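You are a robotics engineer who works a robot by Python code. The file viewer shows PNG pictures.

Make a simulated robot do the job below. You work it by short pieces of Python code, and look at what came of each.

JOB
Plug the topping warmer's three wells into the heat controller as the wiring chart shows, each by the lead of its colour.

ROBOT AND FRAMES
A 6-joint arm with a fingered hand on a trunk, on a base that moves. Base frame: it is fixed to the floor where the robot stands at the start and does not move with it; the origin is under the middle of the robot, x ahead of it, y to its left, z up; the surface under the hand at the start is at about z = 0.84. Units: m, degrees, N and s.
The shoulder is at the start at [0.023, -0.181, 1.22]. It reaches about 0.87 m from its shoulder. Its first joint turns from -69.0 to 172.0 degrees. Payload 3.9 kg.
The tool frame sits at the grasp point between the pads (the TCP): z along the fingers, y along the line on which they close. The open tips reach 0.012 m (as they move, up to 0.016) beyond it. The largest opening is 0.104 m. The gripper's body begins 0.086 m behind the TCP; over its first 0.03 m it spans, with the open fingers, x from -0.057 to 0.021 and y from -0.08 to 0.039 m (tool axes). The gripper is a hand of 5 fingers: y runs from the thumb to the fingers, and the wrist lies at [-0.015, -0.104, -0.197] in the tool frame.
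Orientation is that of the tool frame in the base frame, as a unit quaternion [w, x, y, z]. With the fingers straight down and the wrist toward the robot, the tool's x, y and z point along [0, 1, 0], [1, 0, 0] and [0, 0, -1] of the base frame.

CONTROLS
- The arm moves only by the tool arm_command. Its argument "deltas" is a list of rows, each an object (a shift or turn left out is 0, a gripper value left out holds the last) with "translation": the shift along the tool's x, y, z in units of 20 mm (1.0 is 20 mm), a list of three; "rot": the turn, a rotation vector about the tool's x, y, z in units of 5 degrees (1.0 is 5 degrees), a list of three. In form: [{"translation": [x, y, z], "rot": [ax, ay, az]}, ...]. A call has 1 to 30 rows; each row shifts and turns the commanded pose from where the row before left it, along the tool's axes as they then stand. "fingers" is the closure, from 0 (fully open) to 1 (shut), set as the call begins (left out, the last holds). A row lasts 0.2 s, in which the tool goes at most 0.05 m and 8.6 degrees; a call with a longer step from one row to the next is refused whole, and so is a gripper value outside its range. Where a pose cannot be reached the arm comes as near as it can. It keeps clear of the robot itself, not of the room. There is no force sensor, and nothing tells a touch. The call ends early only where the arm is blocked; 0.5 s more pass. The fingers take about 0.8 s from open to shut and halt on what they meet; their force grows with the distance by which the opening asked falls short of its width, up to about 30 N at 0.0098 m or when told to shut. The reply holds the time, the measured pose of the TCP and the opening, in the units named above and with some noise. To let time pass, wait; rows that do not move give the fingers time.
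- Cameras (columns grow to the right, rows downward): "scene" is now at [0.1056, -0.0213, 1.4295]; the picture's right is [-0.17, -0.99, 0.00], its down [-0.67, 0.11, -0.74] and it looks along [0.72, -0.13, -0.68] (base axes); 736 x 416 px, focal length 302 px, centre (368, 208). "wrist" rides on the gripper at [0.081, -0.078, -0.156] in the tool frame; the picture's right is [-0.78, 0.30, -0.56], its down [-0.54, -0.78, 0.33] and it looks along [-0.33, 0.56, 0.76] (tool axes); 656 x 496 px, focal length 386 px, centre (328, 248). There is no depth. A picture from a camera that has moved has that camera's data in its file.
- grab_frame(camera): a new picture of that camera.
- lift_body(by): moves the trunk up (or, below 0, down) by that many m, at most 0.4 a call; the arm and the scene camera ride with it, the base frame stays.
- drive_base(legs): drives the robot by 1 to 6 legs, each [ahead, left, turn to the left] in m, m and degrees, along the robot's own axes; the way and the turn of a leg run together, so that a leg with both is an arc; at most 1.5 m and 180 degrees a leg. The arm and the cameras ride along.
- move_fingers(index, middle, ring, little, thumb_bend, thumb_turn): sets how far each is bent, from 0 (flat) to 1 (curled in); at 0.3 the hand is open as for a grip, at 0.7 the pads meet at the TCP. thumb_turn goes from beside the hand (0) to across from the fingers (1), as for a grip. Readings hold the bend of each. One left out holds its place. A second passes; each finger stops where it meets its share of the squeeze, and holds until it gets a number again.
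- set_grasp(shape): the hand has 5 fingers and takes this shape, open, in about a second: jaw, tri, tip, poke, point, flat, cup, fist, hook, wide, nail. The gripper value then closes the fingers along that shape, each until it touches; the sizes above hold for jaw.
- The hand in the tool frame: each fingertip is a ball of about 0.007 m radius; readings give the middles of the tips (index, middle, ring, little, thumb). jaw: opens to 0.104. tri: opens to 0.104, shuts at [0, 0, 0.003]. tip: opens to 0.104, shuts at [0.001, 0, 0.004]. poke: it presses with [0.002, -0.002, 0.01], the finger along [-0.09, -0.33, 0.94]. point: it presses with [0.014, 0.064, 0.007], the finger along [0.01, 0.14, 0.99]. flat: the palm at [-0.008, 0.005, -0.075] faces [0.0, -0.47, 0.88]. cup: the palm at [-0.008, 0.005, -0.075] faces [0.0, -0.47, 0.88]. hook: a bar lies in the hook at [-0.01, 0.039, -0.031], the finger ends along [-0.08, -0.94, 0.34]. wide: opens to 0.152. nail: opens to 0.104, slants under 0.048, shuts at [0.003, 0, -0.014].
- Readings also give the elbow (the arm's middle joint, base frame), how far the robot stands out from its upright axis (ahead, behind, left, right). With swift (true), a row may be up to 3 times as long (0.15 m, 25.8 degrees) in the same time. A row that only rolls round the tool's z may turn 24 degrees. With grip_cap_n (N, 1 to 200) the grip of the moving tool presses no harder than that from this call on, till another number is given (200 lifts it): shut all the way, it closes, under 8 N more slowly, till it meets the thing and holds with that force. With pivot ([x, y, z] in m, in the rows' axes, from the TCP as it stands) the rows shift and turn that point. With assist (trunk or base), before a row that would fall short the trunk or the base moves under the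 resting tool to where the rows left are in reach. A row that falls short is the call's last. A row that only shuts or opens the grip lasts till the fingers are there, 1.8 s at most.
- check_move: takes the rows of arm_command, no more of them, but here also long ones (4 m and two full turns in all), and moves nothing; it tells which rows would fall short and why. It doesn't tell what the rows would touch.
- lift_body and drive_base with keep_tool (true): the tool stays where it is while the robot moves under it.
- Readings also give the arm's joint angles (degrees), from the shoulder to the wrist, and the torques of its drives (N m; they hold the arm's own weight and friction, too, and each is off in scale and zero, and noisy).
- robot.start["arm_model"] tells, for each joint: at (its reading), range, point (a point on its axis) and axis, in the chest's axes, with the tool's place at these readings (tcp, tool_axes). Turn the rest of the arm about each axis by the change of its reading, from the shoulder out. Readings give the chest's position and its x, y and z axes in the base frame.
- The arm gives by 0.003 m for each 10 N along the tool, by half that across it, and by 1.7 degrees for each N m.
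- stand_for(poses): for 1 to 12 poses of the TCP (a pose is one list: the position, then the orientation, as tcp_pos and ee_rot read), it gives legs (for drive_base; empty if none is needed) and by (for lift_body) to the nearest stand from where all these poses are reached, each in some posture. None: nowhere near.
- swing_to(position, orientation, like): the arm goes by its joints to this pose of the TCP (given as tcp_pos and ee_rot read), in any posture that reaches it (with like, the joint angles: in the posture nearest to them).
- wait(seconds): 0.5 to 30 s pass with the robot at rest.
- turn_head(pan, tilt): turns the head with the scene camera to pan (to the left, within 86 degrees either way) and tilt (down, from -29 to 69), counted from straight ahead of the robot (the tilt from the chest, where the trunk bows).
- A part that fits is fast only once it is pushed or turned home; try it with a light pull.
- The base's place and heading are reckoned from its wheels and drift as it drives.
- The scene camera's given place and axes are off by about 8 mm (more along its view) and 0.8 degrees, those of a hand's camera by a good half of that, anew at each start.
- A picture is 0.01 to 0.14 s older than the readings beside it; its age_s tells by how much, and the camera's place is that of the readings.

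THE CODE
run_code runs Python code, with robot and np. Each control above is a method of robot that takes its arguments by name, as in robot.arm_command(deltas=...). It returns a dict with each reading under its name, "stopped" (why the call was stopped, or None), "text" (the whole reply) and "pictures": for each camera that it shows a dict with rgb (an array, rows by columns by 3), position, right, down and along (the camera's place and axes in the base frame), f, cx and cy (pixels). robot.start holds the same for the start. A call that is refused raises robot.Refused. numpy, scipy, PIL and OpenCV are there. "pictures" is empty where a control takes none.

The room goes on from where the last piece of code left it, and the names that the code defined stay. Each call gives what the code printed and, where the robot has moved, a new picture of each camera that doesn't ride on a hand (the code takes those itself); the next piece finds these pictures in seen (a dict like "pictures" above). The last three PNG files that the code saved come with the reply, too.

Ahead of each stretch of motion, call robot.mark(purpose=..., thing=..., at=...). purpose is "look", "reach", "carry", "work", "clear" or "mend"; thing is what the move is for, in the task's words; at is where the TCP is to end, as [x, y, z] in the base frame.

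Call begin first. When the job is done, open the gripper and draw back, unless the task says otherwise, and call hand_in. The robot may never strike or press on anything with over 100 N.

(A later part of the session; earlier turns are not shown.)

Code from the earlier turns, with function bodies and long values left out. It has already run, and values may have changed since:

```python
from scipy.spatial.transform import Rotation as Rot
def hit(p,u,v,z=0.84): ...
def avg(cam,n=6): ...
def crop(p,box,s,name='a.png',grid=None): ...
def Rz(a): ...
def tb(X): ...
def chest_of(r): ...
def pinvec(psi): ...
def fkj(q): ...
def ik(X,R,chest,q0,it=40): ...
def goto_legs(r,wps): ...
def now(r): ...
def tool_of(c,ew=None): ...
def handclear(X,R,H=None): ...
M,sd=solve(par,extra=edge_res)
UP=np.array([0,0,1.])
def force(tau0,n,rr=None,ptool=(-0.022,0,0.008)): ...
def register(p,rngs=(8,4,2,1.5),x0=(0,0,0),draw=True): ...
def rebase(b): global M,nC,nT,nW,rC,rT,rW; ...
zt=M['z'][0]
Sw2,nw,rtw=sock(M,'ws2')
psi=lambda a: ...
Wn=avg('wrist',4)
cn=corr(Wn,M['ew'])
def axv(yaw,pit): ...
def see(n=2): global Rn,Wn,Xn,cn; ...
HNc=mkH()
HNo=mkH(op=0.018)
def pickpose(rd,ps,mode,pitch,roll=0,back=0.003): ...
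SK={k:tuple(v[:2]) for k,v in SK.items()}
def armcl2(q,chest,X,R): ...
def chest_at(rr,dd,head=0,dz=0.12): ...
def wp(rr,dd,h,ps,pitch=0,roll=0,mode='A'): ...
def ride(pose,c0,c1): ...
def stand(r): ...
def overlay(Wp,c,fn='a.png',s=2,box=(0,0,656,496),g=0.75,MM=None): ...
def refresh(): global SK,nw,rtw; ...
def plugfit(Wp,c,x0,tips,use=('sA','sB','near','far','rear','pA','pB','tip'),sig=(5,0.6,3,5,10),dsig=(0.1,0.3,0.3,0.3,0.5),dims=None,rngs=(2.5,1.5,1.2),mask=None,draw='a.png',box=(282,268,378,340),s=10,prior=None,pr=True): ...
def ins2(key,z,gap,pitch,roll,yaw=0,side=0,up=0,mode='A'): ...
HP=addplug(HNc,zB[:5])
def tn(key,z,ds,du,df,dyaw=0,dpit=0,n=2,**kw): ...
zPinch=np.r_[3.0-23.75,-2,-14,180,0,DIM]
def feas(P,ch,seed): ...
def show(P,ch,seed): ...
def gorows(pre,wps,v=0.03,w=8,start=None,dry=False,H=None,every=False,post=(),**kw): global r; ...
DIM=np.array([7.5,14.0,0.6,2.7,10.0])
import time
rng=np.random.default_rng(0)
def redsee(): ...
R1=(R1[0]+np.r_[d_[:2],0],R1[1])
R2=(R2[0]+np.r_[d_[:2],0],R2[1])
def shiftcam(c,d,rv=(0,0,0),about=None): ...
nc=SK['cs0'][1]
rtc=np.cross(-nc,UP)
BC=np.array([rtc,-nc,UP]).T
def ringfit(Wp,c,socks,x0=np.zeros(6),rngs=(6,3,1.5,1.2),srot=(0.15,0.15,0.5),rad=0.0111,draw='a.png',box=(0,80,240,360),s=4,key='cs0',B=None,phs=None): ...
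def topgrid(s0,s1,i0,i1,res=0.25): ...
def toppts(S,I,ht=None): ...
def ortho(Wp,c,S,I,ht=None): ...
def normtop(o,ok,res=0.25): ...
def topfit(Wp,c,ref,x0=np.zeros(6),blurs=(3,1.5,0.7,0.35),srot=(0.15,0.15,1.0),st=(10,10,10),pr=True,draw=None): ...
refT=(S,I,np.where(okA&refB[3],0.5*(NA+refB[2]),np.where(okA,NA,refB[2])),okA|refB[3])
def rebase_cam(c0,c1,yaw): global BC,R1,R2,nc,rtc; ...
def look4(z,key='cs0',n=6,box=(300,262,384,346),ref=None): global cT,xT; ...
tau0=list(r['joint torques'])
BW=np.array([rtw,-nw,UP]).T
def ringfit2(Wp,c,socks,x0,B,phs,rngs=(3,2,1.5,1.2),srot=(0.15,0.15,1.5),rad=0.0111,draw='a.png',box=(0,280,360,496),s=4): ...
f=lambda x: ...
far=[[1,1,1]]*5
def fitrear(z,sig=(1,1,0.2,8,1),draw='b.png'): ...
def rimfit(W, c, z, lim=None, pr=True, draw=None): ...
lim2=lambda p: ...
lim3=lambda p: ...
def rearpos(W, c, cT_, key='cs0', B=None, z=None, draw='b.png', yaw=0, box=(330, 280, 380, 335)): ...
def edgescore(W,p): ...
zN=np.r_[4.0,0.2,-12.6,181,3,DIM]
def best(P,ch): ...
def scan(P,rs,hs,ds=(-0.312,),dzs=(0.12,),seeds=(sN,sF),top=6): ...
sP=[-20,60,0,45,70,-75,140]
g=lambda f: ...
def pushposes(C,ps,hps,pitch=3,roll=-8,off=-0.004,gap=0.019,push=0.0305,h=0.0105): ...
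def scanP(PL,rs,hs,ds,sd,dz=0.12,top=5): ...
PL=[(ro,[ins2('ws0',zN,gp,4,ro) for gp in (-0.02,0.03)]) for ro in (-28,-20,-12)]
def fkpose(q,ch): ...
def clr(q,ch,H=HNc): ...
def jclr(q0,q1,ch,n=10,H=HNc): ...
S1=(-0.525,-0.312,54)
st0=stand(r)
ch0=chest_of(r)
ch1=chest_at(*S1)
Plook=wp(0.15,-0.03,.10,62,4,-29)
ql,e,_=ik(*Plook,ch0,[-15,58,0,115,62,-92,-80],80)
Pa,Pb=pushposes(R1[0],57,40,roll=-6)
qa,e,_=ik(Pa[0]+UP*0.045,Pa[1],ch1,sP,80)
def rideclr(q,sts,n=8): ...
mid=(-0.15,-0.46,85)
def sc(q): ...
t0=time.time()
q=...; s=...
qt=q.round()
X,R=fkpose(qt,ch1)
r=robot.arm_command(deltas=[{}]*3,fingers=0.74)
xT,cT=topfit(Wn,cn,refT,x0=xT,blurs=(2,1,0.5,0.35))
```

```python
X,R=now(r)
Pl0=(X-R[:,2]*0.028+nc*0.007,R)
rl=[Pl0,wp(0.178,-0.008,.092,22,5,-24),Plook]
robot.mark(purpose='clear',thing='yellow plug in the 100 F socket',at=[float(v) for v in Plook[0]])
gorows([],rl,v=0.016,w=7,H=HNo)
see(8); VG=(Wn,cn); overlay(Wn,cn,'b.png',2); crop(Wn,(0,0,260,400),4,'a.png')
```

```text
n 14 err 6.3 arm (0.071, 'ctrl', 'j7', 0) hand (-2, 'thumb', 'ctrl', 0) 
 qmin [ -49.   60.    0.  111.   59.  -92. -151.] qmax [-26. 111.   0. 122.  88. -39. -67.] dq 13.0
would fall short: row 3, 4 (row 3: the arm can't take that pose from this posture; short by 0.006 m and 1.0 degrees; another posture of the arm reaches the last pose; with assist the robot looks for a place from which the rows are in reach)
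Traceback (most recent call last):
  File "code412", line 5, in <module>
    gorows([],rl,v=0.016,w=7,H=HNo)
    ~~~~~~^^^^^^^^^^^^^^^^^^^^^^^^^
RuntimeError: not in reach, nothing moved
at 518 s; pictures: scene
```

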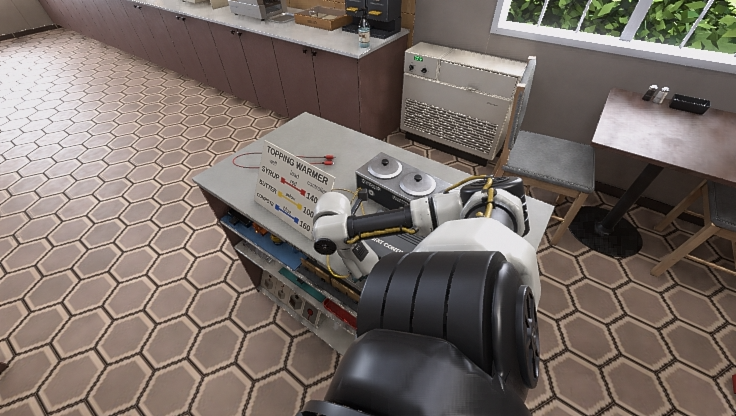

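```python
def jwps(q0,q1,ch,n=4): return [fkpose(q0*(1-t)+q1*t,ch) for t in np.linspace(0,1,n+1)[1:]]
ch0=chest_of(r); q0=np.array(r['joint angles']); X,R=now(r)
Rr=Rot.from_rotvec(np.radians(rtc*5)).as_matrix()
Pl0=(X-R[:,2]*0.024+nc*0.008,Rr@R); q1,e,_=ik(*Pl0,ch0,q0,80); print(q1.round(),e)
Plook=wp(0.15,-0.035,.098,62,5,-28); ql,e,_=ik(*Plook,ch0,[-15,58,0,115,62,-92,-80],80)
rl=[Pl0]+jwps(q1,ql,ch0,4)
gorows([],rl,v=0.016,w=7,H=HNo,dry=True,every=True)
```

```text
[ -28.   62.    0.  118.   56.  -96. -143.] 0.00011008285938522269
0 [0.181 0.034] 0.023 -2 [ -26   60    0  111   59  -92 -151] (0.071, 'ctrl', 'j7') (-2, 'thumb', 'ctrl') 0.0
1 [0.184 0.032] 0.03 -2 [ -27   62    0  113   59  -92 -149] (0.079, 'ctrl', 'j7') (3, 'index', 'ctrl') 0.0
2 [0.188 0.027] 0.041 -2 [ -29   63    0  116   58  -93 -145] (0.092, 'ctrl', 'j7') (8, 'index', 'ctrl') 0.0
3 [0.189 0.023] 0.048 0 [ -29   63    0  118   57  -95 -140] (0.102, 'ctrl', 'j7') (13, 'thumb', 'ctrl') 0.0
4 [0.184 0.02 ] 0.051 6 [ -27   63    0  118   58  -94 -134] (0.106, 'ctrl', 'j7') (14, 'thumb', 'ctrl') 0.0
5 [0.177 0.016] 0.054 12 [ -25   62    0  118   58  -95 -129] (0.11, 'ctrl', 'j7') (15, 'thumb', 'ctrl') 0.0
6 [0.172 0.012] 0.057 19 [ -24   61    0  118   59  -95 -123] (0.114, 'ctrl', 'j7') (17, 'thumb', 'ctrl') 0.0
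7 [0.167 0.007] 0.061 25 [ -22   61    0  118   60  -95 -117] (0.119, 'ctrl', 'j7') (20, 'thumb', 'ctrl') 0.0
8 [0.163 0.002] 0.065 31 [ -21   61    0  118   61  -95 -111] (0.124, 'ctrl', 'j7') (22, 'thumb', 'ctrl') 0.0
9 [ 0.159 -0.003] 0.068 38 [ -20   60    0  118   62  -95 -104] (0.13, 'ctrl', 'j7') (26, 'thumb', 'ctrl') 0.0
10 [ 0.156 -0.009] 0.072 44 [-18  60   0 118  63 -95 -98] (0.135, 'ctrl', 'j7') (30, 'thumb', 'ctrl') 0.0
11 [ 0.152 -0.015] 0.077 50 [-17  60   0 118  64 -94 -92] (0.141, 'ctrl', 'j7') (35, 'thumb', 'ctrl') 0.0
12 [ 0.149 -0.022] 0.081 56 [-16  59   0 118  65 -94 -86] (0.147, 'ctrl', 'j7') (41, 'thumb', 'ctrl') 0.0
13 [ 0.147 -0.027] 0.084 61 [-15  59   0 118  65 -94 -81] (0.153, 'ctrl', 'j7') (46, 'thumb', 'ctrl') 0.0
14 [ 0.145 -0.03 ] 0.086 64 [-14  59   0 118  66 -94 -78] (0.155, 'ctrl', 'j7') (49, 'thumb', 'ctrl') 0.1
n 14 err 0.1 arm (0.071, 'ctrl', 'j7', 0) hand (-2, 'thumb', 'ctrl', 0) 
 qmin [ -29.   59.    0.  111.   57.  -95. -151.] qmax [-14.  63.   0. 118.  66. -92. -78.] dq 6.0
every row is in reach
at 518 s; pictures: scene
```

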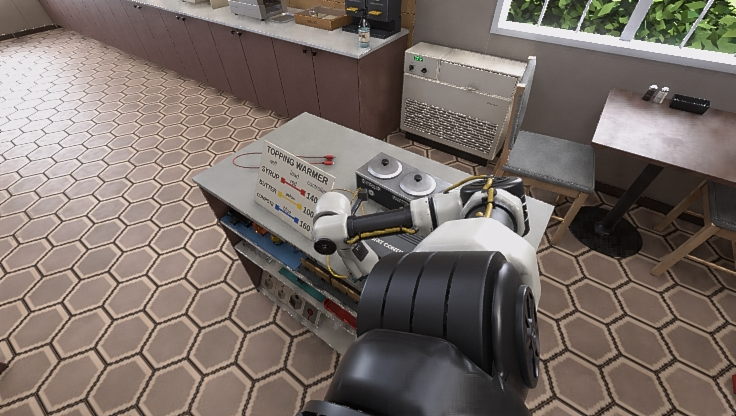

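```python
Pl0=(X-R[:,2]*0.029+nc*0.010,Rr@R); q1,e,_=ik(*Pl0,ch0,q0,80)
rl=[Pl0]+jwps(q1,ql,ch0,4)
robot.mark(purpose='clear',thing='yellow plug in the 100 F socket',at=[float(v) for v in Plook[0]])
gorows([],rl,v=0.016,w=7,H=HNo)
see(8); VG=(Wn,cn); overlay(Wn,cn,'b.png',2); crop(Wn,(0,0,260,400),4,'a.png')
```

```text
n 14 err 0.1 arm (0.071, 'ctrl', 'j7', 0) hand (-2, 'thumb', 'ctrl', 0) 
 qmin [ -30.   59.    0.  111.   58.  -94. -151.] qmax [-14.  66.   0. 119.  66. -91. -78.] dq 7.0
{'stopped': None, 'time_s': 521.2, 'tcp_pos': [0.9972, -0.1554, 0.9297], 'ee_rot': [-0.181, 0.603, 0.759, -0.165], 'opening': 0.0275, 'bend': [0.71, 0.93, 0.95, 0.96, 0.5, 1.0], 'joint angles': [-14.7, 60.3, 0.0, 119.1, 66.7, -93.1, -77.3], 'joint torques': [4.84, 11.81, 0.2, 2.5, -0.7, -0.09, 0.03], 'chest position': [1.4257, 0.1459, 1.3405]}
!! ["joints allow a turn about the tool's z of: [10.0, -10.0]"]
 err mm [ 0.4 -1.4  1.1] deg [-0.06 -0.05  0.12]
at 521 s; pictures: scene, b.png, a.png
```

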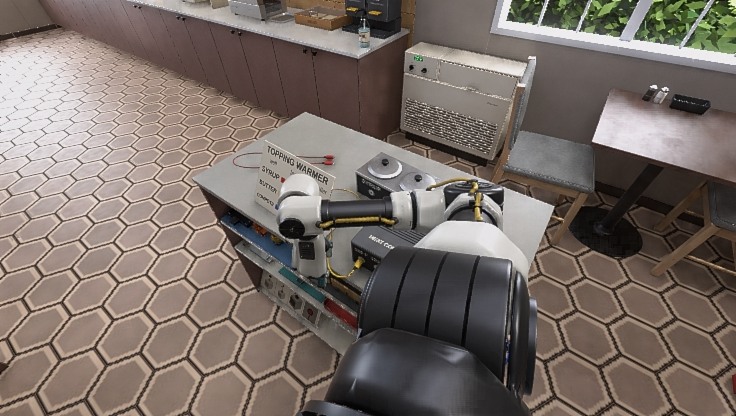

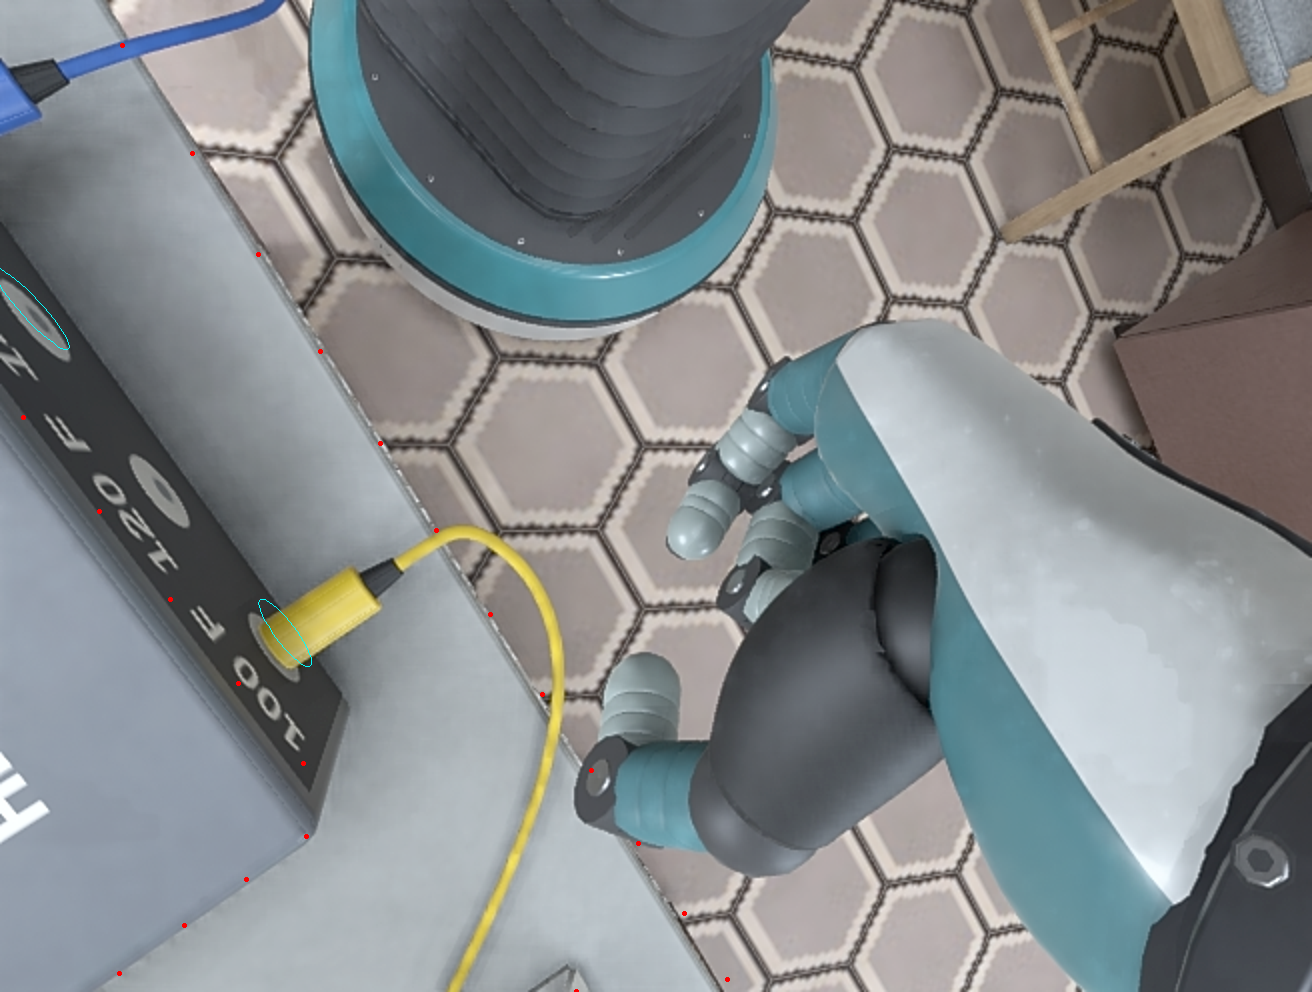

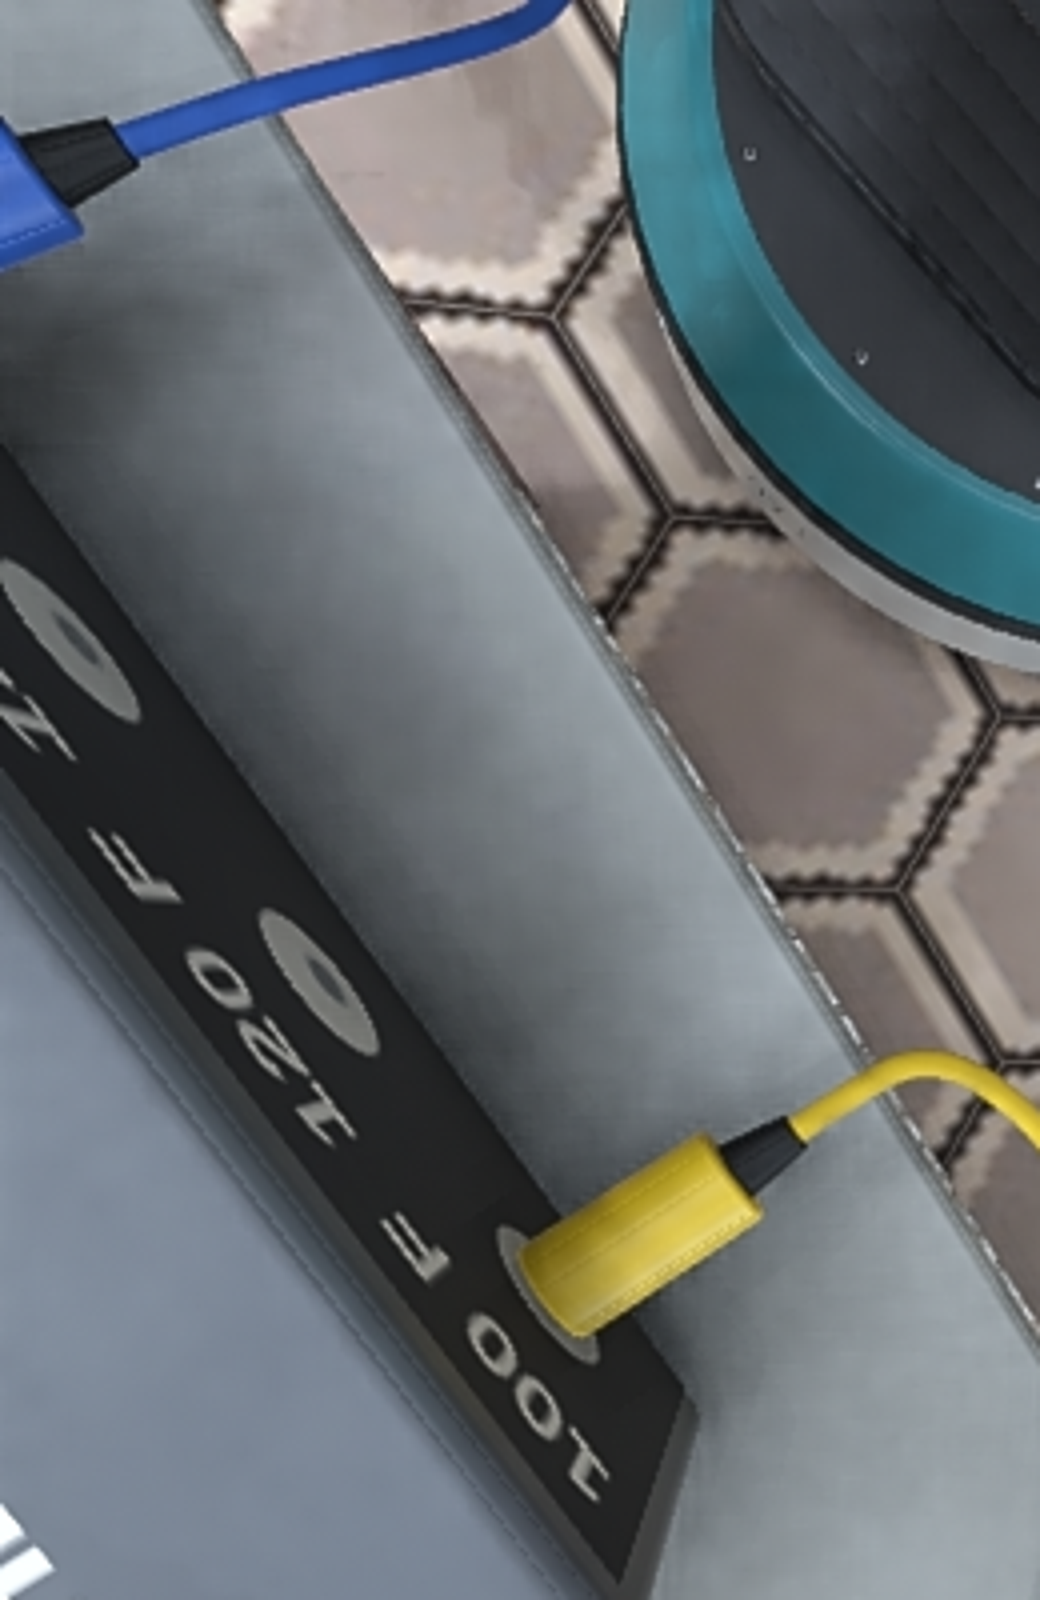

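```python
phs=[np.radians(np.arange(5,176,6)),np.radians(np.arange(0,360,8)),np.radians(np.arange(50,310,8))]
xG,cG=ringfit2(*VG,['cs0','cs1','cs2'],[-1,-6,1,0,0,1.7],BC,phs,rngs=(5,3,1.5,1.2),box=(0,120,220,380),s=4,draw='b.png')
XH,RH=tool_of(cG); S1_,n1=SK['cs0']
Ct=RH.T@(S1_+n1*0.0144-XH)*1000; at=RH.T@(-n1); x0=[*Ct,np.degrees(np.arctan2(at[1],-at[0])),np.degrees(np.arcsin(at[2]))]
z=plugfit(Wn,cG,x0,far,use=('sA','sB','near','rear'),sig=(9,9,9,2,2),dsig=[.005]*5,dims=DIM,box=(115,270,205,350),s=9)
C=XH+RH@z[:3]/1000; a=RH@axv(z[3],z[4]); print('centre rel socket',((C-S1_)@BC*1000).round(2),'axis',np.degrees(a@BC).round(1)[[0,2]])
# move the controller in the model
dv=BC@xG[:3]/1000; o=np.array(cn['position']); Q=Rz(-xG[5]); v=M['c'].copy(); p=Q@(np.r_[v[:2],0]-np.r_[(o+dv)[:2],0])+np.r_[o[:2],0]
old=tb(SK['cs0'][0]),tb(SK['cs3'][0]); v[:2]=p[:2]; v[2]-=xG[5]; M=dict(M); M['c']=v; rebase(np.zeros(3)); refresh(); nc=SK['cs0'][1]; rtc=np.cross(-nc,UP); BC=np.array([rtc,-nc,UP]).T
print(old,tb(SK['cs0'][0]),tb(SK['cs3'][0]))
```

```text
ringfit [ 3.95 -4.23  1.89  0.01  0.03  1.91] sd [0.61 0.37 0.28 0.09 0.14 0.05] rms 0.09
x [  60.09  -15.01   67.21 -116.82   24.38] dims [ 7.5 14.   0.6  2.7 10. ] sd [0.05 0.17 0.81 0.29 1.32] rms 0.28 tip [ 70.  -34.5  77.1]
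centre rel socket [  0.23 -14.67   1.55] axis [-0.9  2.9]
(array([0.1857, 0.0469]), array([0.3356, 0.0535])) [0.1834 0.0517] [0.3335 0.0533]
at 521 s; pictures: b.png, a.png
```

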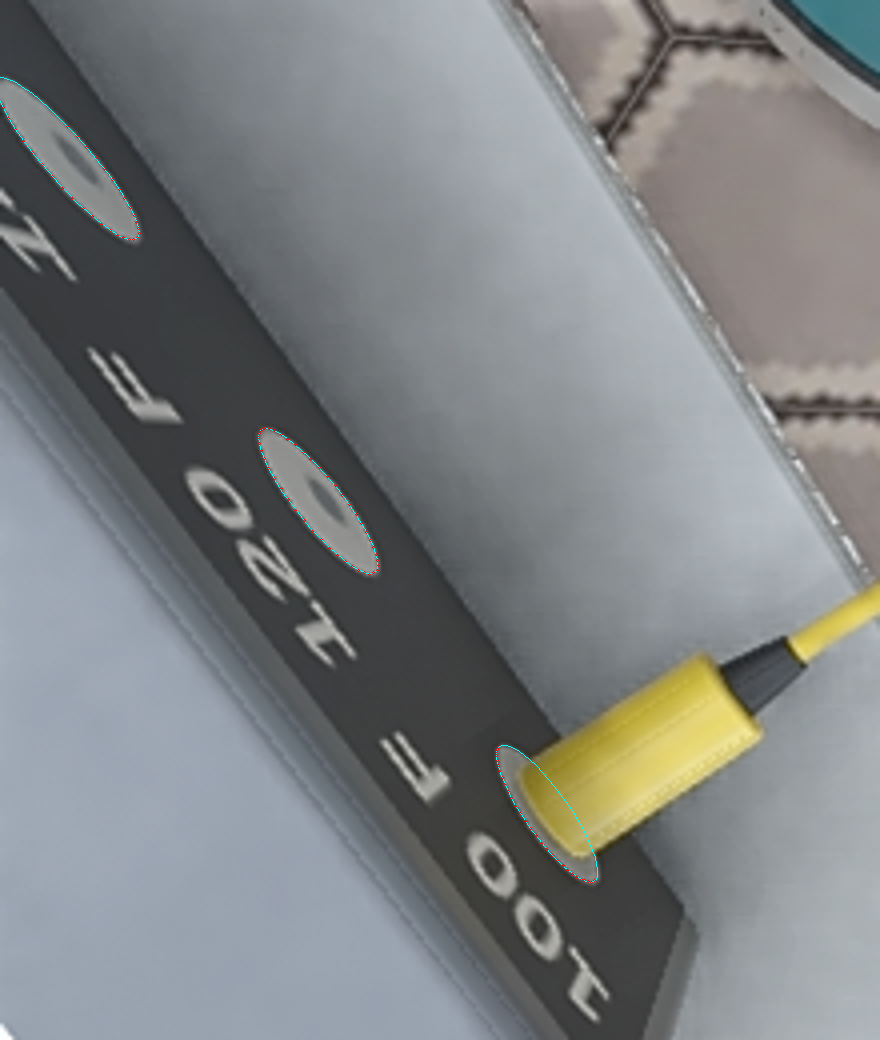

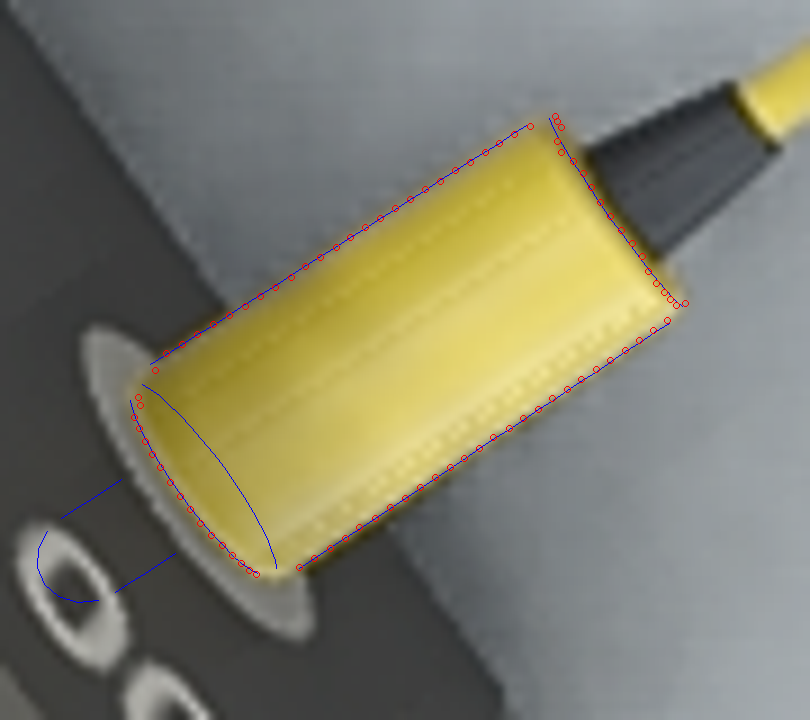

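```python
Sc=avg('scene',4); b0=register(Sc,draw=False)
mid=(-0.17,-0.47,84)
print(rideclr(np.array(r['joint angles']),[stand(r),mid,S1],12))
legs,_=goto_legs(r,[mid]); print(legs)
Xe,_=ride(now(r),chest_of(r),chest_at(*mid))
robot.mark(purpose='reach',thing='red lead, near plug',at=[float(v) for v in Xe])
r=robot.drive_base(legs=legs); print(r['time_s'],r['stopped'],stand(r),[l for l in r['text'].split('\n') if 'bump' in l or 'short' in l])
Sc=avg('scene',4); b1=register(Sc,rngs=(12,8,4,2,1.5))
```

```text
offset [-9.52 -8.42 -0.48 -0.61  0.   -1.82] inliers 148/240 med 0.37
(0.061, 'thumb', 'ctrl', 0, np.float64(0.0))
[[0.6894575045204872, 0.043457993129095554, -18.887897875446015]]
526.6 None (np.float64(-0.196), np.float64(-0.48), np.float64(84.9)) []
offset [ 0.33 -0.43  1.11 -0.2   0.03 -0.03] inliers 170/223 med 0.26
at 527 s; pictures: scene, s.png
```

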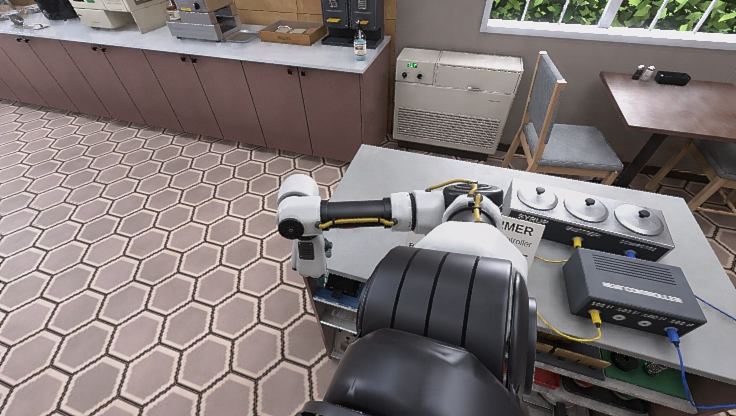

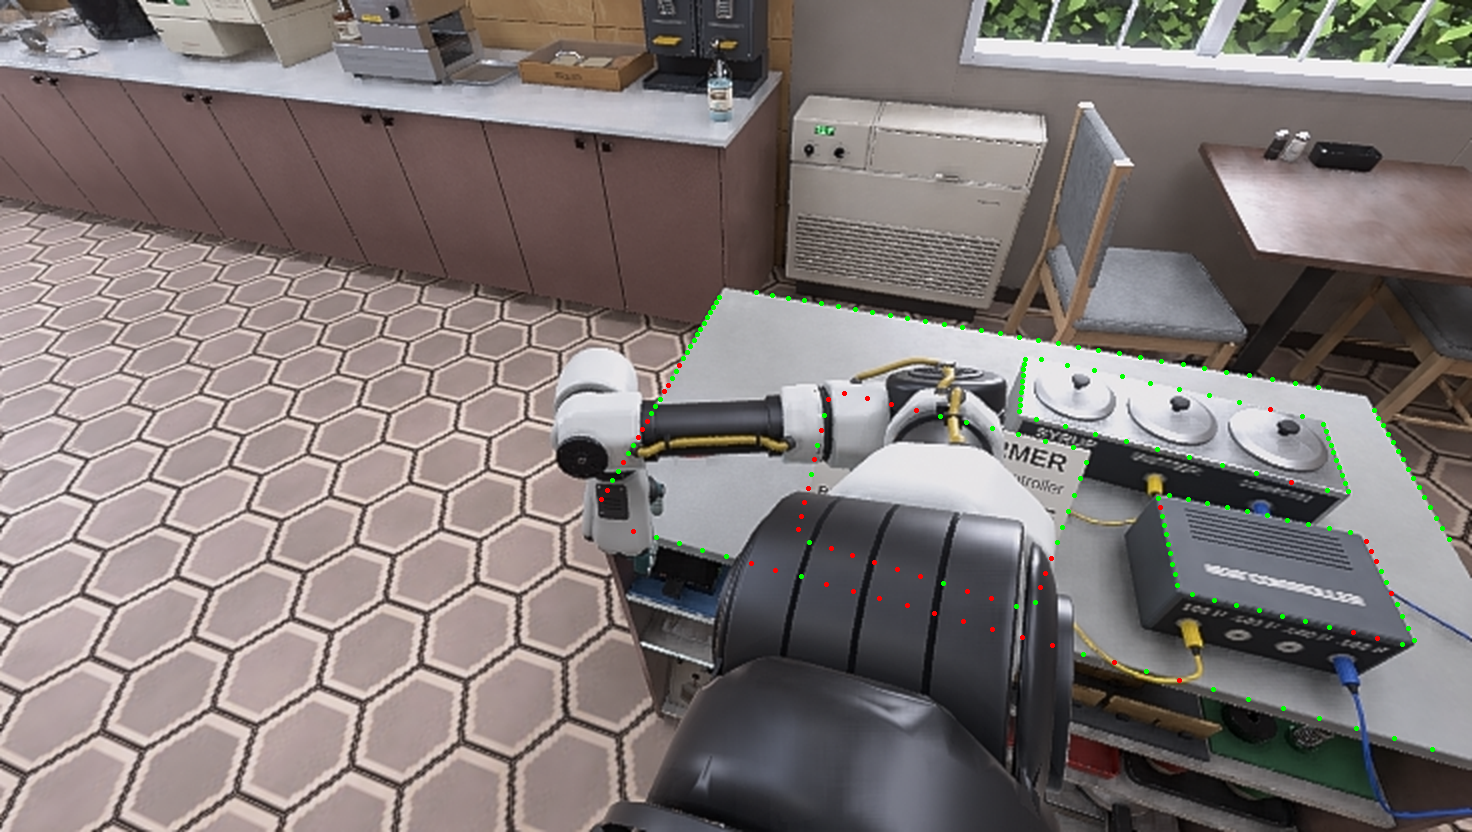

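```python
def rebase2(b):
    global nc,rtc,BC,BW,R1,R2
    cc=np.array([0.85,-0.15,0]); f=lambda P:(Rz(-b[2])@(P[0]-cc-np.r_[b[:2],0])+cc,Rz(-b[2])@P[1]); R1,R2=f(R1),f(R2)
    rebase(np.array(b,float)); refresh(); nc=SK['cs0'][1]; rtc=np.cross(-nc,UP); BC=np.array([rtc,-nc,UP]).T; BW=np.array([rtw,-nw,UP]).T
rebase2(b1); print(stand(r))
S1c=(-0.516,-0.318,55)
print(rideclr(np.array(r['joint angles']),[stand(r),S1c],12))
legs,_=goto_legs(r,[S1c]); print(legs)
Xe,_=ride(now(r),chest_of(r),chest_at(*S1c))
robot.mark(purpose='reach',thing='red lead, near plug',at=[float(v) for v in Xe])
r=robot.drive_base(legs=legs); print(r['time_s'],r['stopped'],stand(r),[l for l in r['text'].split('\n') if 'bump' in l or 'short' in l])
Sc=avg('scene',4); b1=register(Sc,rngs=(12,8,4,2,1.5)); see(4); overlay(Wn,cn,'a.png',2)
```

```text
(np.float64(-0.184), np.float64(-0.487), np.float64(86.0))
(0.086, 'elbow', 'chart', 0, np.float64(1.0))
[[0.3734715588604258, -0.04877597577753369, -30.998738307592248]]
529.7 None (np.float64(-0.516), np.float64(-0.312), np.float64(54.4)) []
offset [-4.92 -1.02  0.81 -0.15  0.08 -0.08] inliers 158/240 med 0.29
at 530 s; pictures: scene, s.png, a.png
```

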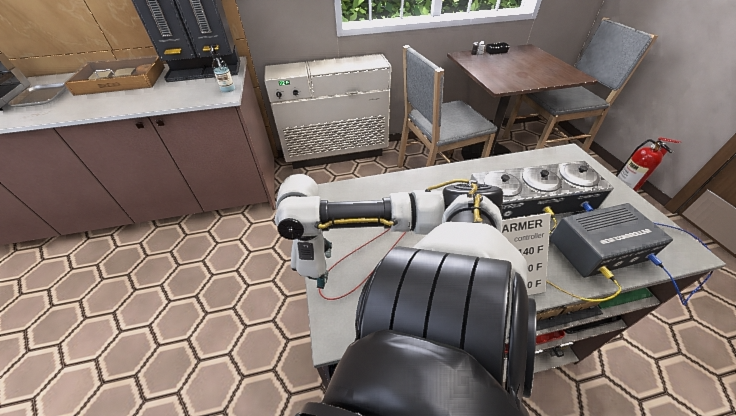

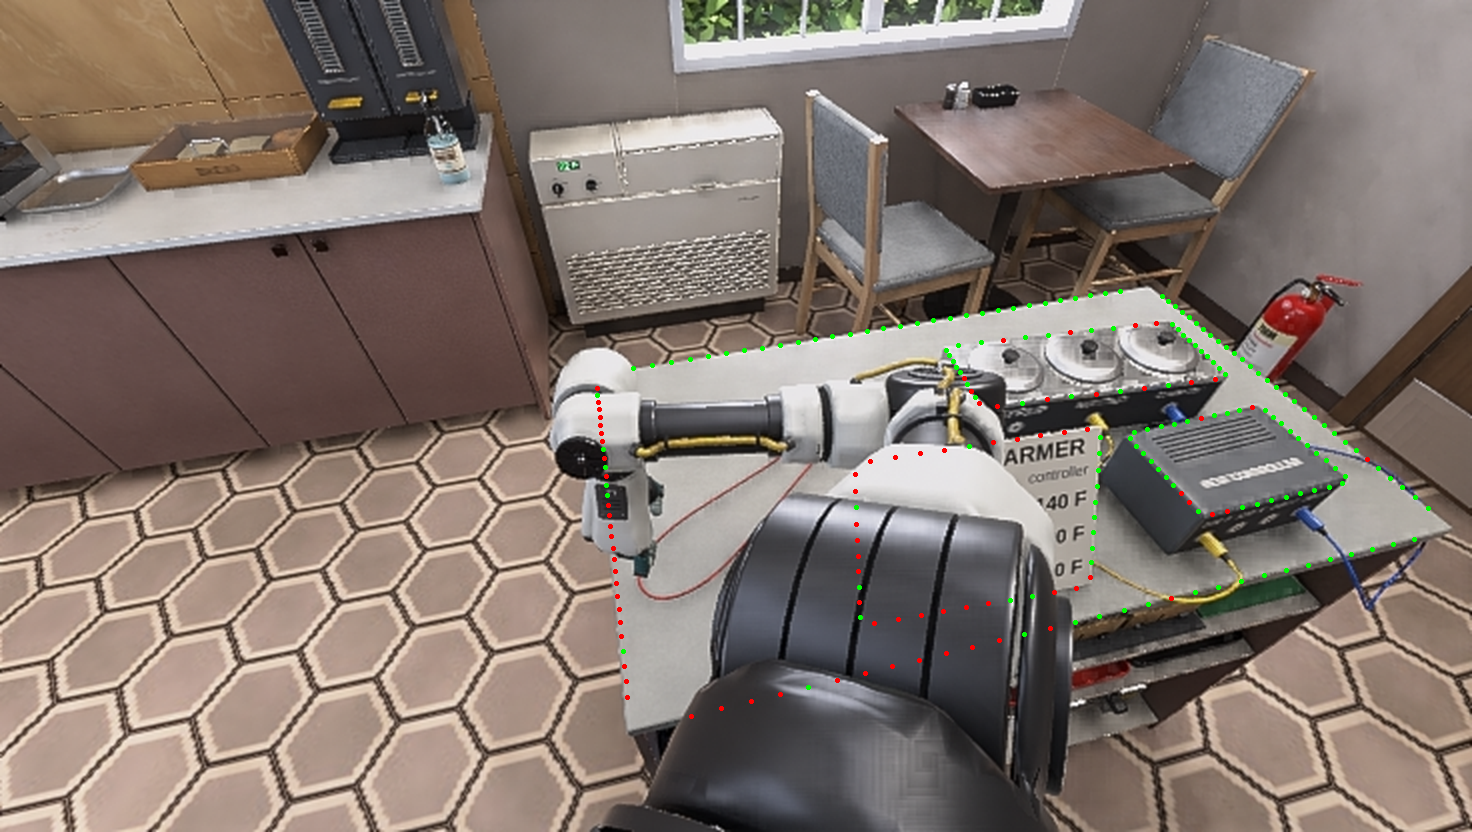

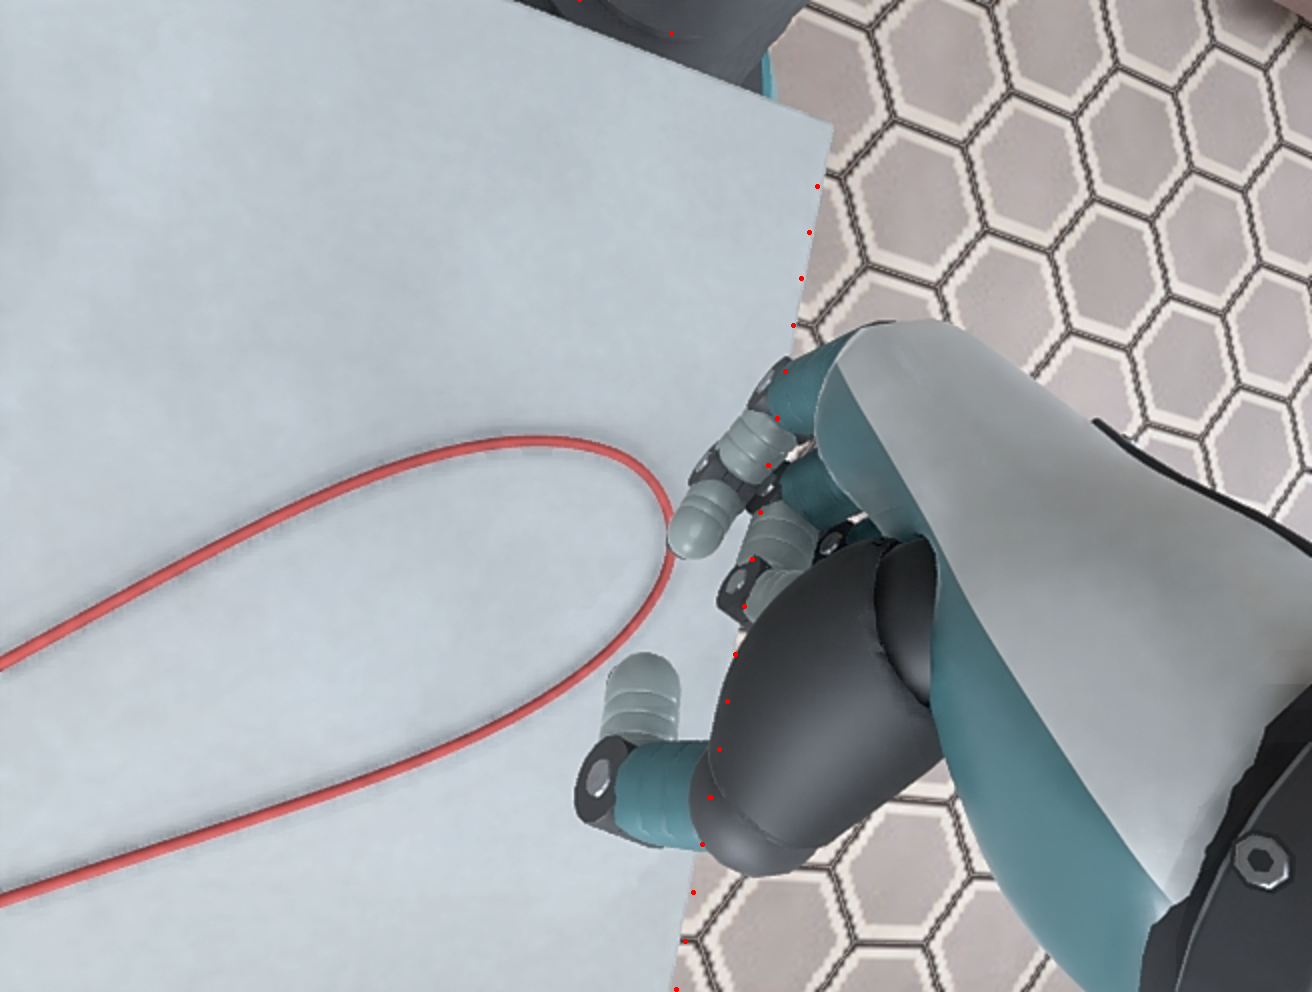

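```python
rebase2(b1); print(stand(r))
cp=[(0,662),(150,582),(330,488),(480,445),(600,448),(660,495),(668,570),(620,640),(520,712),(350,785),(170,845),(0,900)]
C_=np.array([tb(hit(cn,u/2,v/2,zt+0.002)) for u,v in cp]); print(C_.round(3))
e1=tb(R1[0]-R1[1]*0.014); e2=tb(R2[0]-R2[1]*0.014); Lc=np.linalg.norm(np.diff(np.vstack([e1,C_,e2]),axis=0),axis=1).sum(); print('cord length',Lc)
ch1=chest_of(r); q0=np.array(r['joint angles'])
r1n=tb(R1[0]+pinvec(147)*0.026)
for hps,ro in ((40,-6),(35,-4),(30,-4),(35,0)):
    Pa,Pb=pushposes(R1[0],57,hps,roll=ro); print(hps,ro,[show(P,ch1,sP) for P in ((Pa[0]+UP*0.04,Pa[1]),Pa,Pb)])
print([show(pickpose(r1n,ps,'A',5,-4),ch1,sP) for ps in (62,57,50,42,35)])
```

```text
(np.float64(-0.512), np.float64(-0.316), np.float64(55.2))
[[-0.332  0.243]
 [-0.365  0.215]
 [-0.409  0.177]
 [-0.452  0.154]
 [-0.492  0.147]
 [-0.517  0.159]
 [-0.526  0.185]
 [-0.513  0.212]
 [-0.483  0.241]
 [-0.433  0.271]
 [-0.385  0.293]
 [-0.344  0.311]]
cord length 0.7584529609131556
40 -6 [([-29, 74, 0, 65, 75, -86, 162], 0.112), ([-12, 62, 0, 54, 57, -90, 155], 0.052), ([-30, 69, 0, 65, 71, -82, 163], 0.071)]
35 -4 [([-27, 73, 0, 65, 70, -87, 159], 0.106), ([-11, 61, 0, 54, 52, -91, 151], 0.047), ([-29, 68, 0, 65, 66, -84, 159], 0.066)]
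30 -4 [([-31, 75, 0, 67, 71, -84, 156], 0.107), ([-14, 62, 0, 56, 52, -89, 148], 0.049), ([-32, 69, 0, 67, 66, -81, 157], 0.065)]
35 0 [([-17, 67, 0, 61, 59, -96, 155], 0.085), ([-3, 58, 0, 48, 43, -95, 147], 0.036), ([-21, 64, 0, 61, 58, -91, 156], 0.056)]
['x6', ([9, 54, 0, 33, 43, -95, 159], 0.037), ([-1, 56, 0, 45, 48, -95, 160], 0.029), ([-9, 58, 0, 54, 51, -92, 159], 0.029), ([-15, 60, 0, 60, 52, -89, 157], 0.033)]
at 530 s; pictures: none, as the robot has not moved
```

```python
print([(n_,(s_*1000).round()) for s_,n_ in zip(*HP) if n_ in('thumb',)][-6:])
Pa,Pb=pushposes(R1[0],57,40,roll=-2,off=-0.007)
Pu=(Pa[0]+UP*0.04,Pa[1]); qa,e,_=ik(*Pu,ch1,sP,80); print(qa.round(),e)
for t in np.linspace(0,1,11):
    q=q0*(1-t)+qa*t; X,R=fkpose(q,ch1); print(round(t,1),tb(X).round(3),round(X[2]-zt,3),round(psi(R[:,0])),clr(q,ch1,HP))
```

```text
[('thumb', array([  3., -35., -22.,  11.])), ('thumb', array([  3., -31., -14.,  10.])), ('thumb', array([  3., -31., -14.,  10.])), ('thumb', array([  3., -24., -14.,   9.])), ('thumb', array([  3., -18., -14.,   8.])), ('thumb', array([  3., -11., -14.,   8.]))]
[-19.  69.   0.  62.  65. -95. 160.] 0.005309140429291393
0.0 [-0.495  0.191] 0.089 112 (0.085, 'elbow', 'chart')
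0.1 [-0.457  0.199] 0.08 140 (0.074, 'index', 'table')
0.2 [-0.426  0.202] 0.074 170 (0.062, 'index', 'table')
0.3 [-0.402  0.205] 0.069 -161 (0.051, 'index', 'table')
0.4 [-0.383  0.212] 0.063 -133 (0.042, 'index', 'table')
0.5 [-0.365  0.224] 0.055 -106 (0.034, 'index', 'table')
0.6 [-0.344  0.244] 0.047 -77 (0.031, 'index', 'table')
0.7 [-0.316  0.267] 0.041 -45 (0.032, 'index', 'table')
0.8 [-0.279  0.292] 0.038 -13 (0.038, 'index', 'table')
0.9 [-0.232  0.314] 0.042 15 (0.045, 'index', 'table')
1.0 [-0.179  0.328] 0.053 40 (0.058, 'thumb', 'table')
at 530 s; pictures: none, as the robot has not moved
```

```python
S3=[s_ for s_,n_ in zip(*HNo) if n_ not in('thumb','index')]; N3=[n_ for n_ in HNo[1] if n_ not in('thumb','index')]
def chain(pts,nm):
    for a,b in zip(pts[:-1],pts[1:]):
        for t in (0,0.33,0.67,1): S3.append((np.array(a)*(1-t)+np.array(b)*t)/1000); N3.append(nm)
chain([(6,22,-84,11),(5,50,-48,9.5),(4,53,-18,9),(3,43,4,7)],'index'); chain([(3,-35,-95,18),(3,-48,-62,17),(3,-54,-38,12),(3,-53,-16,10),(2,-43,4,7.5)],'thumb')
H3=(np.array(S3),N3)
W_=[]
for t in (0.2,0.4,0.6,0.8):
    X,R=fkpose(q0*(1-t)+qa*t,ch1); X[2]=zt+0.09-0.022*t; W_.append((X,R))
W_.append(Pu)
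gorows([],W_,v=0.03,w=8,H=H3,dry=True,every=True)
```

```text
0 [-0.494  0.194] 0.088 111 [-14  60   0 118  67 -93 -78] (0.083, 'chart', 'elbow') (57, 'index', 'table') 0.0
1 [-0.49   0.195] 0.088 114 [-15  61   0 118  67 -93 -75] (0.085, 'chart', 'elbow') (57, 'index', 'table') 0.1
2 [-0.481  0.195] 0.088 120 [-15  62   0 118  67 -92 -69] (0.089, 'chart', 'elbow') (56, 'index', 'table') 0.0
3 [-0.471  0.196] 0.087 128 [-16  63   0 117  67 -92 -62] (0.094, 'chart', 'elbow') (55, 'index', 'table') 0.0
4 [-0.461  0.197] 0.087 136 [-17  64   0 116  68 -91 -55] (0.098, 'chart', 'elbow') (54, 'index', 'table') 0.0
5 [-0.452  0.198] 0.087 144 [-17  64   0 114  68 -91 -49] (0.101, 'chart', 'elbow') (53, 'index', 'table') 0.0
6 [-0.443  0.199] 0.086 152 [-17  65   0 113  69 -91 -42] (0.104, 'chart', 'elbow') (51, 'index', 'table') 0.0
7 [-0.435  0.2  ] 0.086 159 [-17  66   0 112  69 -91 -36] (0.107, 'chart', 'elbow') (50, 'index', 'table') 0.0
8 [-0.428  0.202] 0.086 167 [-17  66   0 110  70 -91 -30] (0.108, 'chart', 'elbow') (48, 'index', 'table') 0.0
9 [-0.421  0.203] 0.085 175 [-17  66   0 108  70 -91 -23] (0.11, 'chart', 'elbow') (47, 'index', 'table') 0.0
10 [-0.415  0.204] 0.085 -176 [-18  67   0 107  70 -91 -17] (0.112, 'chart', 'fore') (45, 'index', 'table') 0.0
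11 [-0.409  0.205] 0.084 -168 [-18  67   0 106  69 -91 -10] (0.112, 'chart', 'fore') (43, 'index', 'table') 0.0
12 [-0.403  0.207] 0.084 -161 [-18  67   0 104  70 -91  -4] (0.111, 'chart', 'fore') (41, 'index', 'table') 0.0
13 [-0.398  0.208] 0.083 -153 [-18  68   0 103  70 -91   3] (0.112, 'chart', 'fore') (40, 'index', 'table') 0.0
14 [-0.393  0.209] 0.082 -146 [-19  69   0 102  70 -91   9] (0.113, 'chart', 'fore') (39, 'index', 'table') 0.0
15 [-0.387  0.21 ] 0.082 -138 [-20  70   0 100  71 -91  16] (0.114, 'chart', 'fore') (37, 'index', 'table') 0.0
16 [-0.382  0.212] 0.081 -131 [-21  71   0  99  72 -90  22] (0.117, 'chart', 'fore') (36, 'index', 'table') 0.0
17 [-0.376  0.215] 0.08 -124 [-22  73   0  98  73 -88  29] (0.121, 'chart', 'fore') (36, 'index', 'table') 0.0
18 [-0.371  0.218] 0.08 -117 [-24  74   0  97  74 -88  36] (0.124, 'chart', 'fore') (36, 'index', 'table') 0.0
19 [-0.367  0.222] 0.079 -109 [-24  75   0  96  75 -87  43] (0.126, 'chart', 'fore') (35, 'index', 'table') 0.0
20 [-0.362  0.227] 0.079 -102 [-25  75   0  94  75 -87  49] (0.128, 'chart', 'fore') (36, 'index', 'table') 0.0
21 [-0.357  0.232] 0.078 -94 [-25  76   0  93  76 -87  56] (0.129, 'chart', 'fore') (36, 'index', 'table') 0.0
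22 [-0.352  0.237] 0.078 -86 [-26  77   0  92  77 -87  62] (0.131, 'chart', 'fore') (36, 'index', 'table') 0.0
23 [-0.346  0.242] 0.077 -78 [-27  77   0  90  78 -87  68] (0.134, 'chart', 'fore') (37, 'index', 'table') 0.0
24 [-0.339  0.248] 0.076 -70 [-29  79   0  89  80 -85  75] (0.141, 'chart', 'fore') (38, 'index', 'table') 0.0
25 [-0.332  0.254] 0.076 -62 [-31  81   0  88  81 -84  82] (0.146, 'chart', 'fore') (40, 'index', 'table') 0.1
26 [-0.324  0.261] 0.075 -53 [-33  83   0  87  83 -83  89] (0.149, 'chart', 'fore') (41, 'index', 'table') 0.0
27 [-0.315  0.269] 0.075 -45 [-34  83   0  86  83 -82  95] (0.15, 'chart', 'fore') (43, 'index', 'table') 0.0
28 [-0.306  0.276] 0.074 -36 [-35  84   0  84  84 -82 101] (0.15, 'chart', 'fore') (45, 'index', 'table') 0.0
29 [-0.296  0.283] 0.074 -27 [-35  84   0  83  84 -83 107] (0.149, 'chart', 'fore') (46, 'index', 'table') 0.0
30 [-0.286  0.289] 0.073 -19 [-35  84   0  81  85 -83 114] (0.148, 'chart', 'fore') (48, 'index', 'table') 0.0
31 [-0.275  0.294] 0.072 -11 [-37  85   0  80  86 -82 120] (0.148, 'chart', 'bracket') (49, 'index', 'table') 0.0
32 [-0.264  0.299] 0.071 -3 [-39  86   0  79  87 -81 127] (0.146, 'chart', 'bracket') (50, 'index', 'table') 0.1
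33 [-0.252  0.304] 0.069 4 [-39  85   0  78  86 -82 134] (0.142, 'chart', 'bracket') (50, 'index', 'table') 0.1
34 [-0.239  0.309] 0.066 11 [-36  82   0  76  83 -84 140] (0.137, 'chart', 'bracket') (49, 'index', 'table') 0.0
35 [-0.226  0.313] 0.064 18 [-33  79   0  74  79 -87 145] (0.129, 'chart', 'fore') (48, 'index', 'table') 0.0
36 [-0.212  0.318] 0.061 25 [-29  76   0  71  75 -90 151] (0.12, 'chart', 'fore') (46, 'index', 'table') 0.0
37 [-0.197  0.323] 0.057 32 [-25  73   0  67  71 -92 155] (0.109, 'chart', 'fore') (44, 'index', 'table') 0.0
38 [-0.185  0.327] 0.054 37 [-21  70   0  64  67 -94 159] (0.099, 'chart', 'fore') (42, 'index', 'table') 0.1
39 [-0.179  0.328] 0.053 40 [-19  69   0  62  65 -95 160] (0.093, 'chart', 'fore') (41, 'index', 'table') 0.0
n 39 err 0.1 arm (0.083, 'chart', 'elbow', 0) hand (35, 'index', 'table', 19) 
 qmin [-39.  60.   0.  62.  65. -95. -78.] qmax [-14.  86.   0. 118.  87. -81. 160.] dq 7.0
every row is in reach
at 530 s; pictures: scene
```

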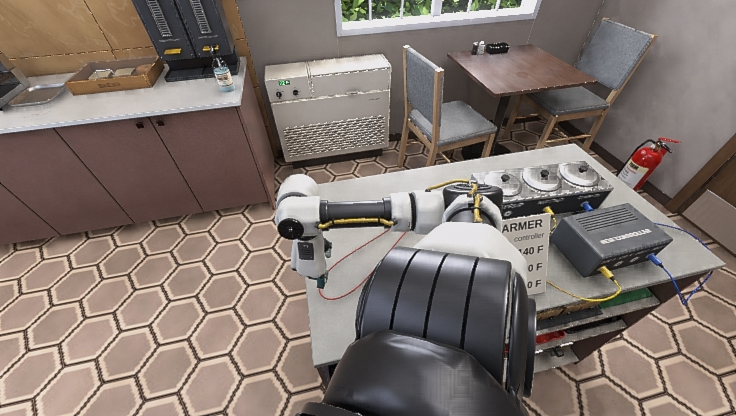

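```python
for bump in ([0,0,0,0,0,14,0],[6,2,0,0,0,10,0],[8,0,0,0,-5,10,0]):
    qq=lambda t:q0*(1-t)+qa*t+np.sin(np.pi*t)*np.array(bump)
    print(bump,[(round(clr(qq(t),ch1,H3)[0],3),round(fkpose(qq(t),ch1)[0][2]-zt,3)) for t in np.linspace(0,1,9)])
bump=[6,2,0,0,0,10,0]
W_=[fkpose(qq(t),ch1) for t in np.linspace(0,1,9)[1:-1]]+[Pu]
gorows([],W_,v=0.03,w=8,H=H3,dry=True)
```

```text
[0, 0, 0, 0, 0, 14, 0] [(0.059, np.float64(0.089)), (0.041, np.float64(0.074)), (0.025, np.float64(0.06)), (0.01, np.float64(0.049)), (-0.001, np.float64(0.039)), (-0.006, np.float64(0.031)), (-0.003, np.float64(0.028)), (0.013, np.float64(0.033)), (0.041, np.float64(0.053))]
[6, 2, 0, 0, 0, 10, 0] [(0.059, np.float64(0.089)), (0.055, np.float64(0.089)), (0.053, np.float64(0.089)), (0.049, np.float64(0.086)), (0.041, np.float64(0.079)), (0.032, np.float64(0.068)), (0.025, np.float64(0.055)), (0.026, np.float64(0.047)), (0.041, np.float64(0.053))]
[8, 0, 0, 0, -5, 10, 0] [(0.059, np.float64(0.089)), (0.057, np.float64(0.091)), (0.055, np.float64(0.091)), (0.051, np.float64(0.087)), (0.044, np.float64(0.079)), (0.033, np.float64(0.067)), (0.024, np.float64(0.054)), (0.025, np.float64(0.046)), (0.041, np.float64(0.053))]
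n 39 err 0.0 arm (0.083, 'chart', 'elbow', 0) hand (24, 'index', 'table', 31) 
 qmin [-19.  60.   0.  62.  65. -95. -78.] qmax [-11.  69.   0. 118.  67. -84. 160.] dq 7.0
every row is in reach
at 530 s; pictures: scene
```

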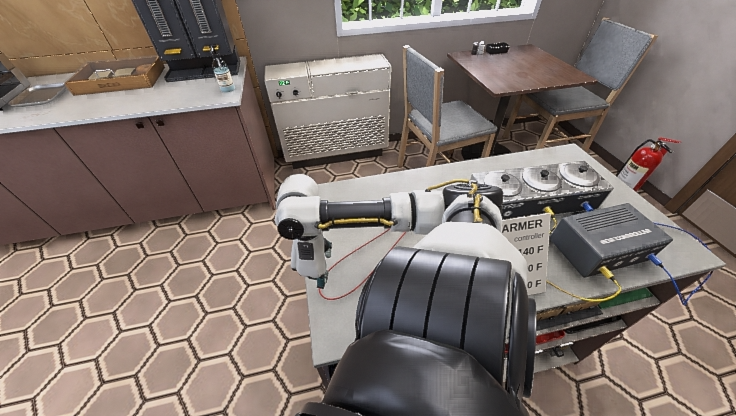

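```python
qq=lambda t:q0*(1-t)+qa*t+np.sin(np.pi*t**1.35)*np.array([7,2.5,0,0,0,9,0])
print([(round(clr(qq(t),ch1,H3)[0],3)) for t in np.linspace(0,1,13)])
W_=[fkpose(qq(t),ch1) for t in np.linspace(0,1,9)[1:-1]]+[Pu]
robot.mark(purpose='reach',thing='red lead, near plug',at=[float(v) for v in Pu[0]])
gorows([],W_,v=0.03,w=8,H=H3,fingers=0.3)
print(r['fingertips']); see(6); rb=redsee(); overlay(Wn,cn,'a.png',2)
```

```text
[0.059, 0.053, 0.049, 0.048, 0.047, 0.048, 0.047, 0.045, 0.041, 0.037, 0.033, 0.033, 0.041]
n 39 err 0.1 arm (0.083, 'chart', 'elbow', 0) hand (32, 'index', 'table', 32) 
 qmin [-19.  60.   0.  62.  64. -95. -78.] qmax [-10.  69.   0. 118.  67. -85. 160.] dq 7.0
{'stopped': None, 'time_s': 539.7, 'tcp_pos': [0.5691, -0.3718, 0.8934], 'ee_rot': [-0.03, 0.466, 0.884, -0.004], 'opening': 0.0737, 'bend': [0.41, 0.93, 0.95, 0.96, 0.42, 1.0], 'joint angles': [-24.4, 71.7, 0.0, 65.2, 69.4, -92.4, 162.6], 'joint torques': [1.66, 17.74, 0.15, -0.1, -0.95, -0.56, 0.03], 'chest position': [1.1176, -0.8436, 1.3419]}
!! ["joints allow a turn about the tool's z of: [20.0, -10.0]"]
 err mm [ 1.1  1.  -1.8] deg [-0.15 -0.09  0.17]
[[0.0, 0.0438, 0.0043], [-0.0086, -0.0033, -0.0476], [-0.0242, -0.0068, -0.0547], [-0.0362, -0.0084, -0.0618], [0.0001, -0.0441, 0.0031]]
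red tb [-0.1938  0.3531] psi 57.3 n 83 rms 0.27
red tb [-0.2231  0.3767] psi 40.7 n 24 rms 1.17
at 540 s; pictures: scene, a.png
```

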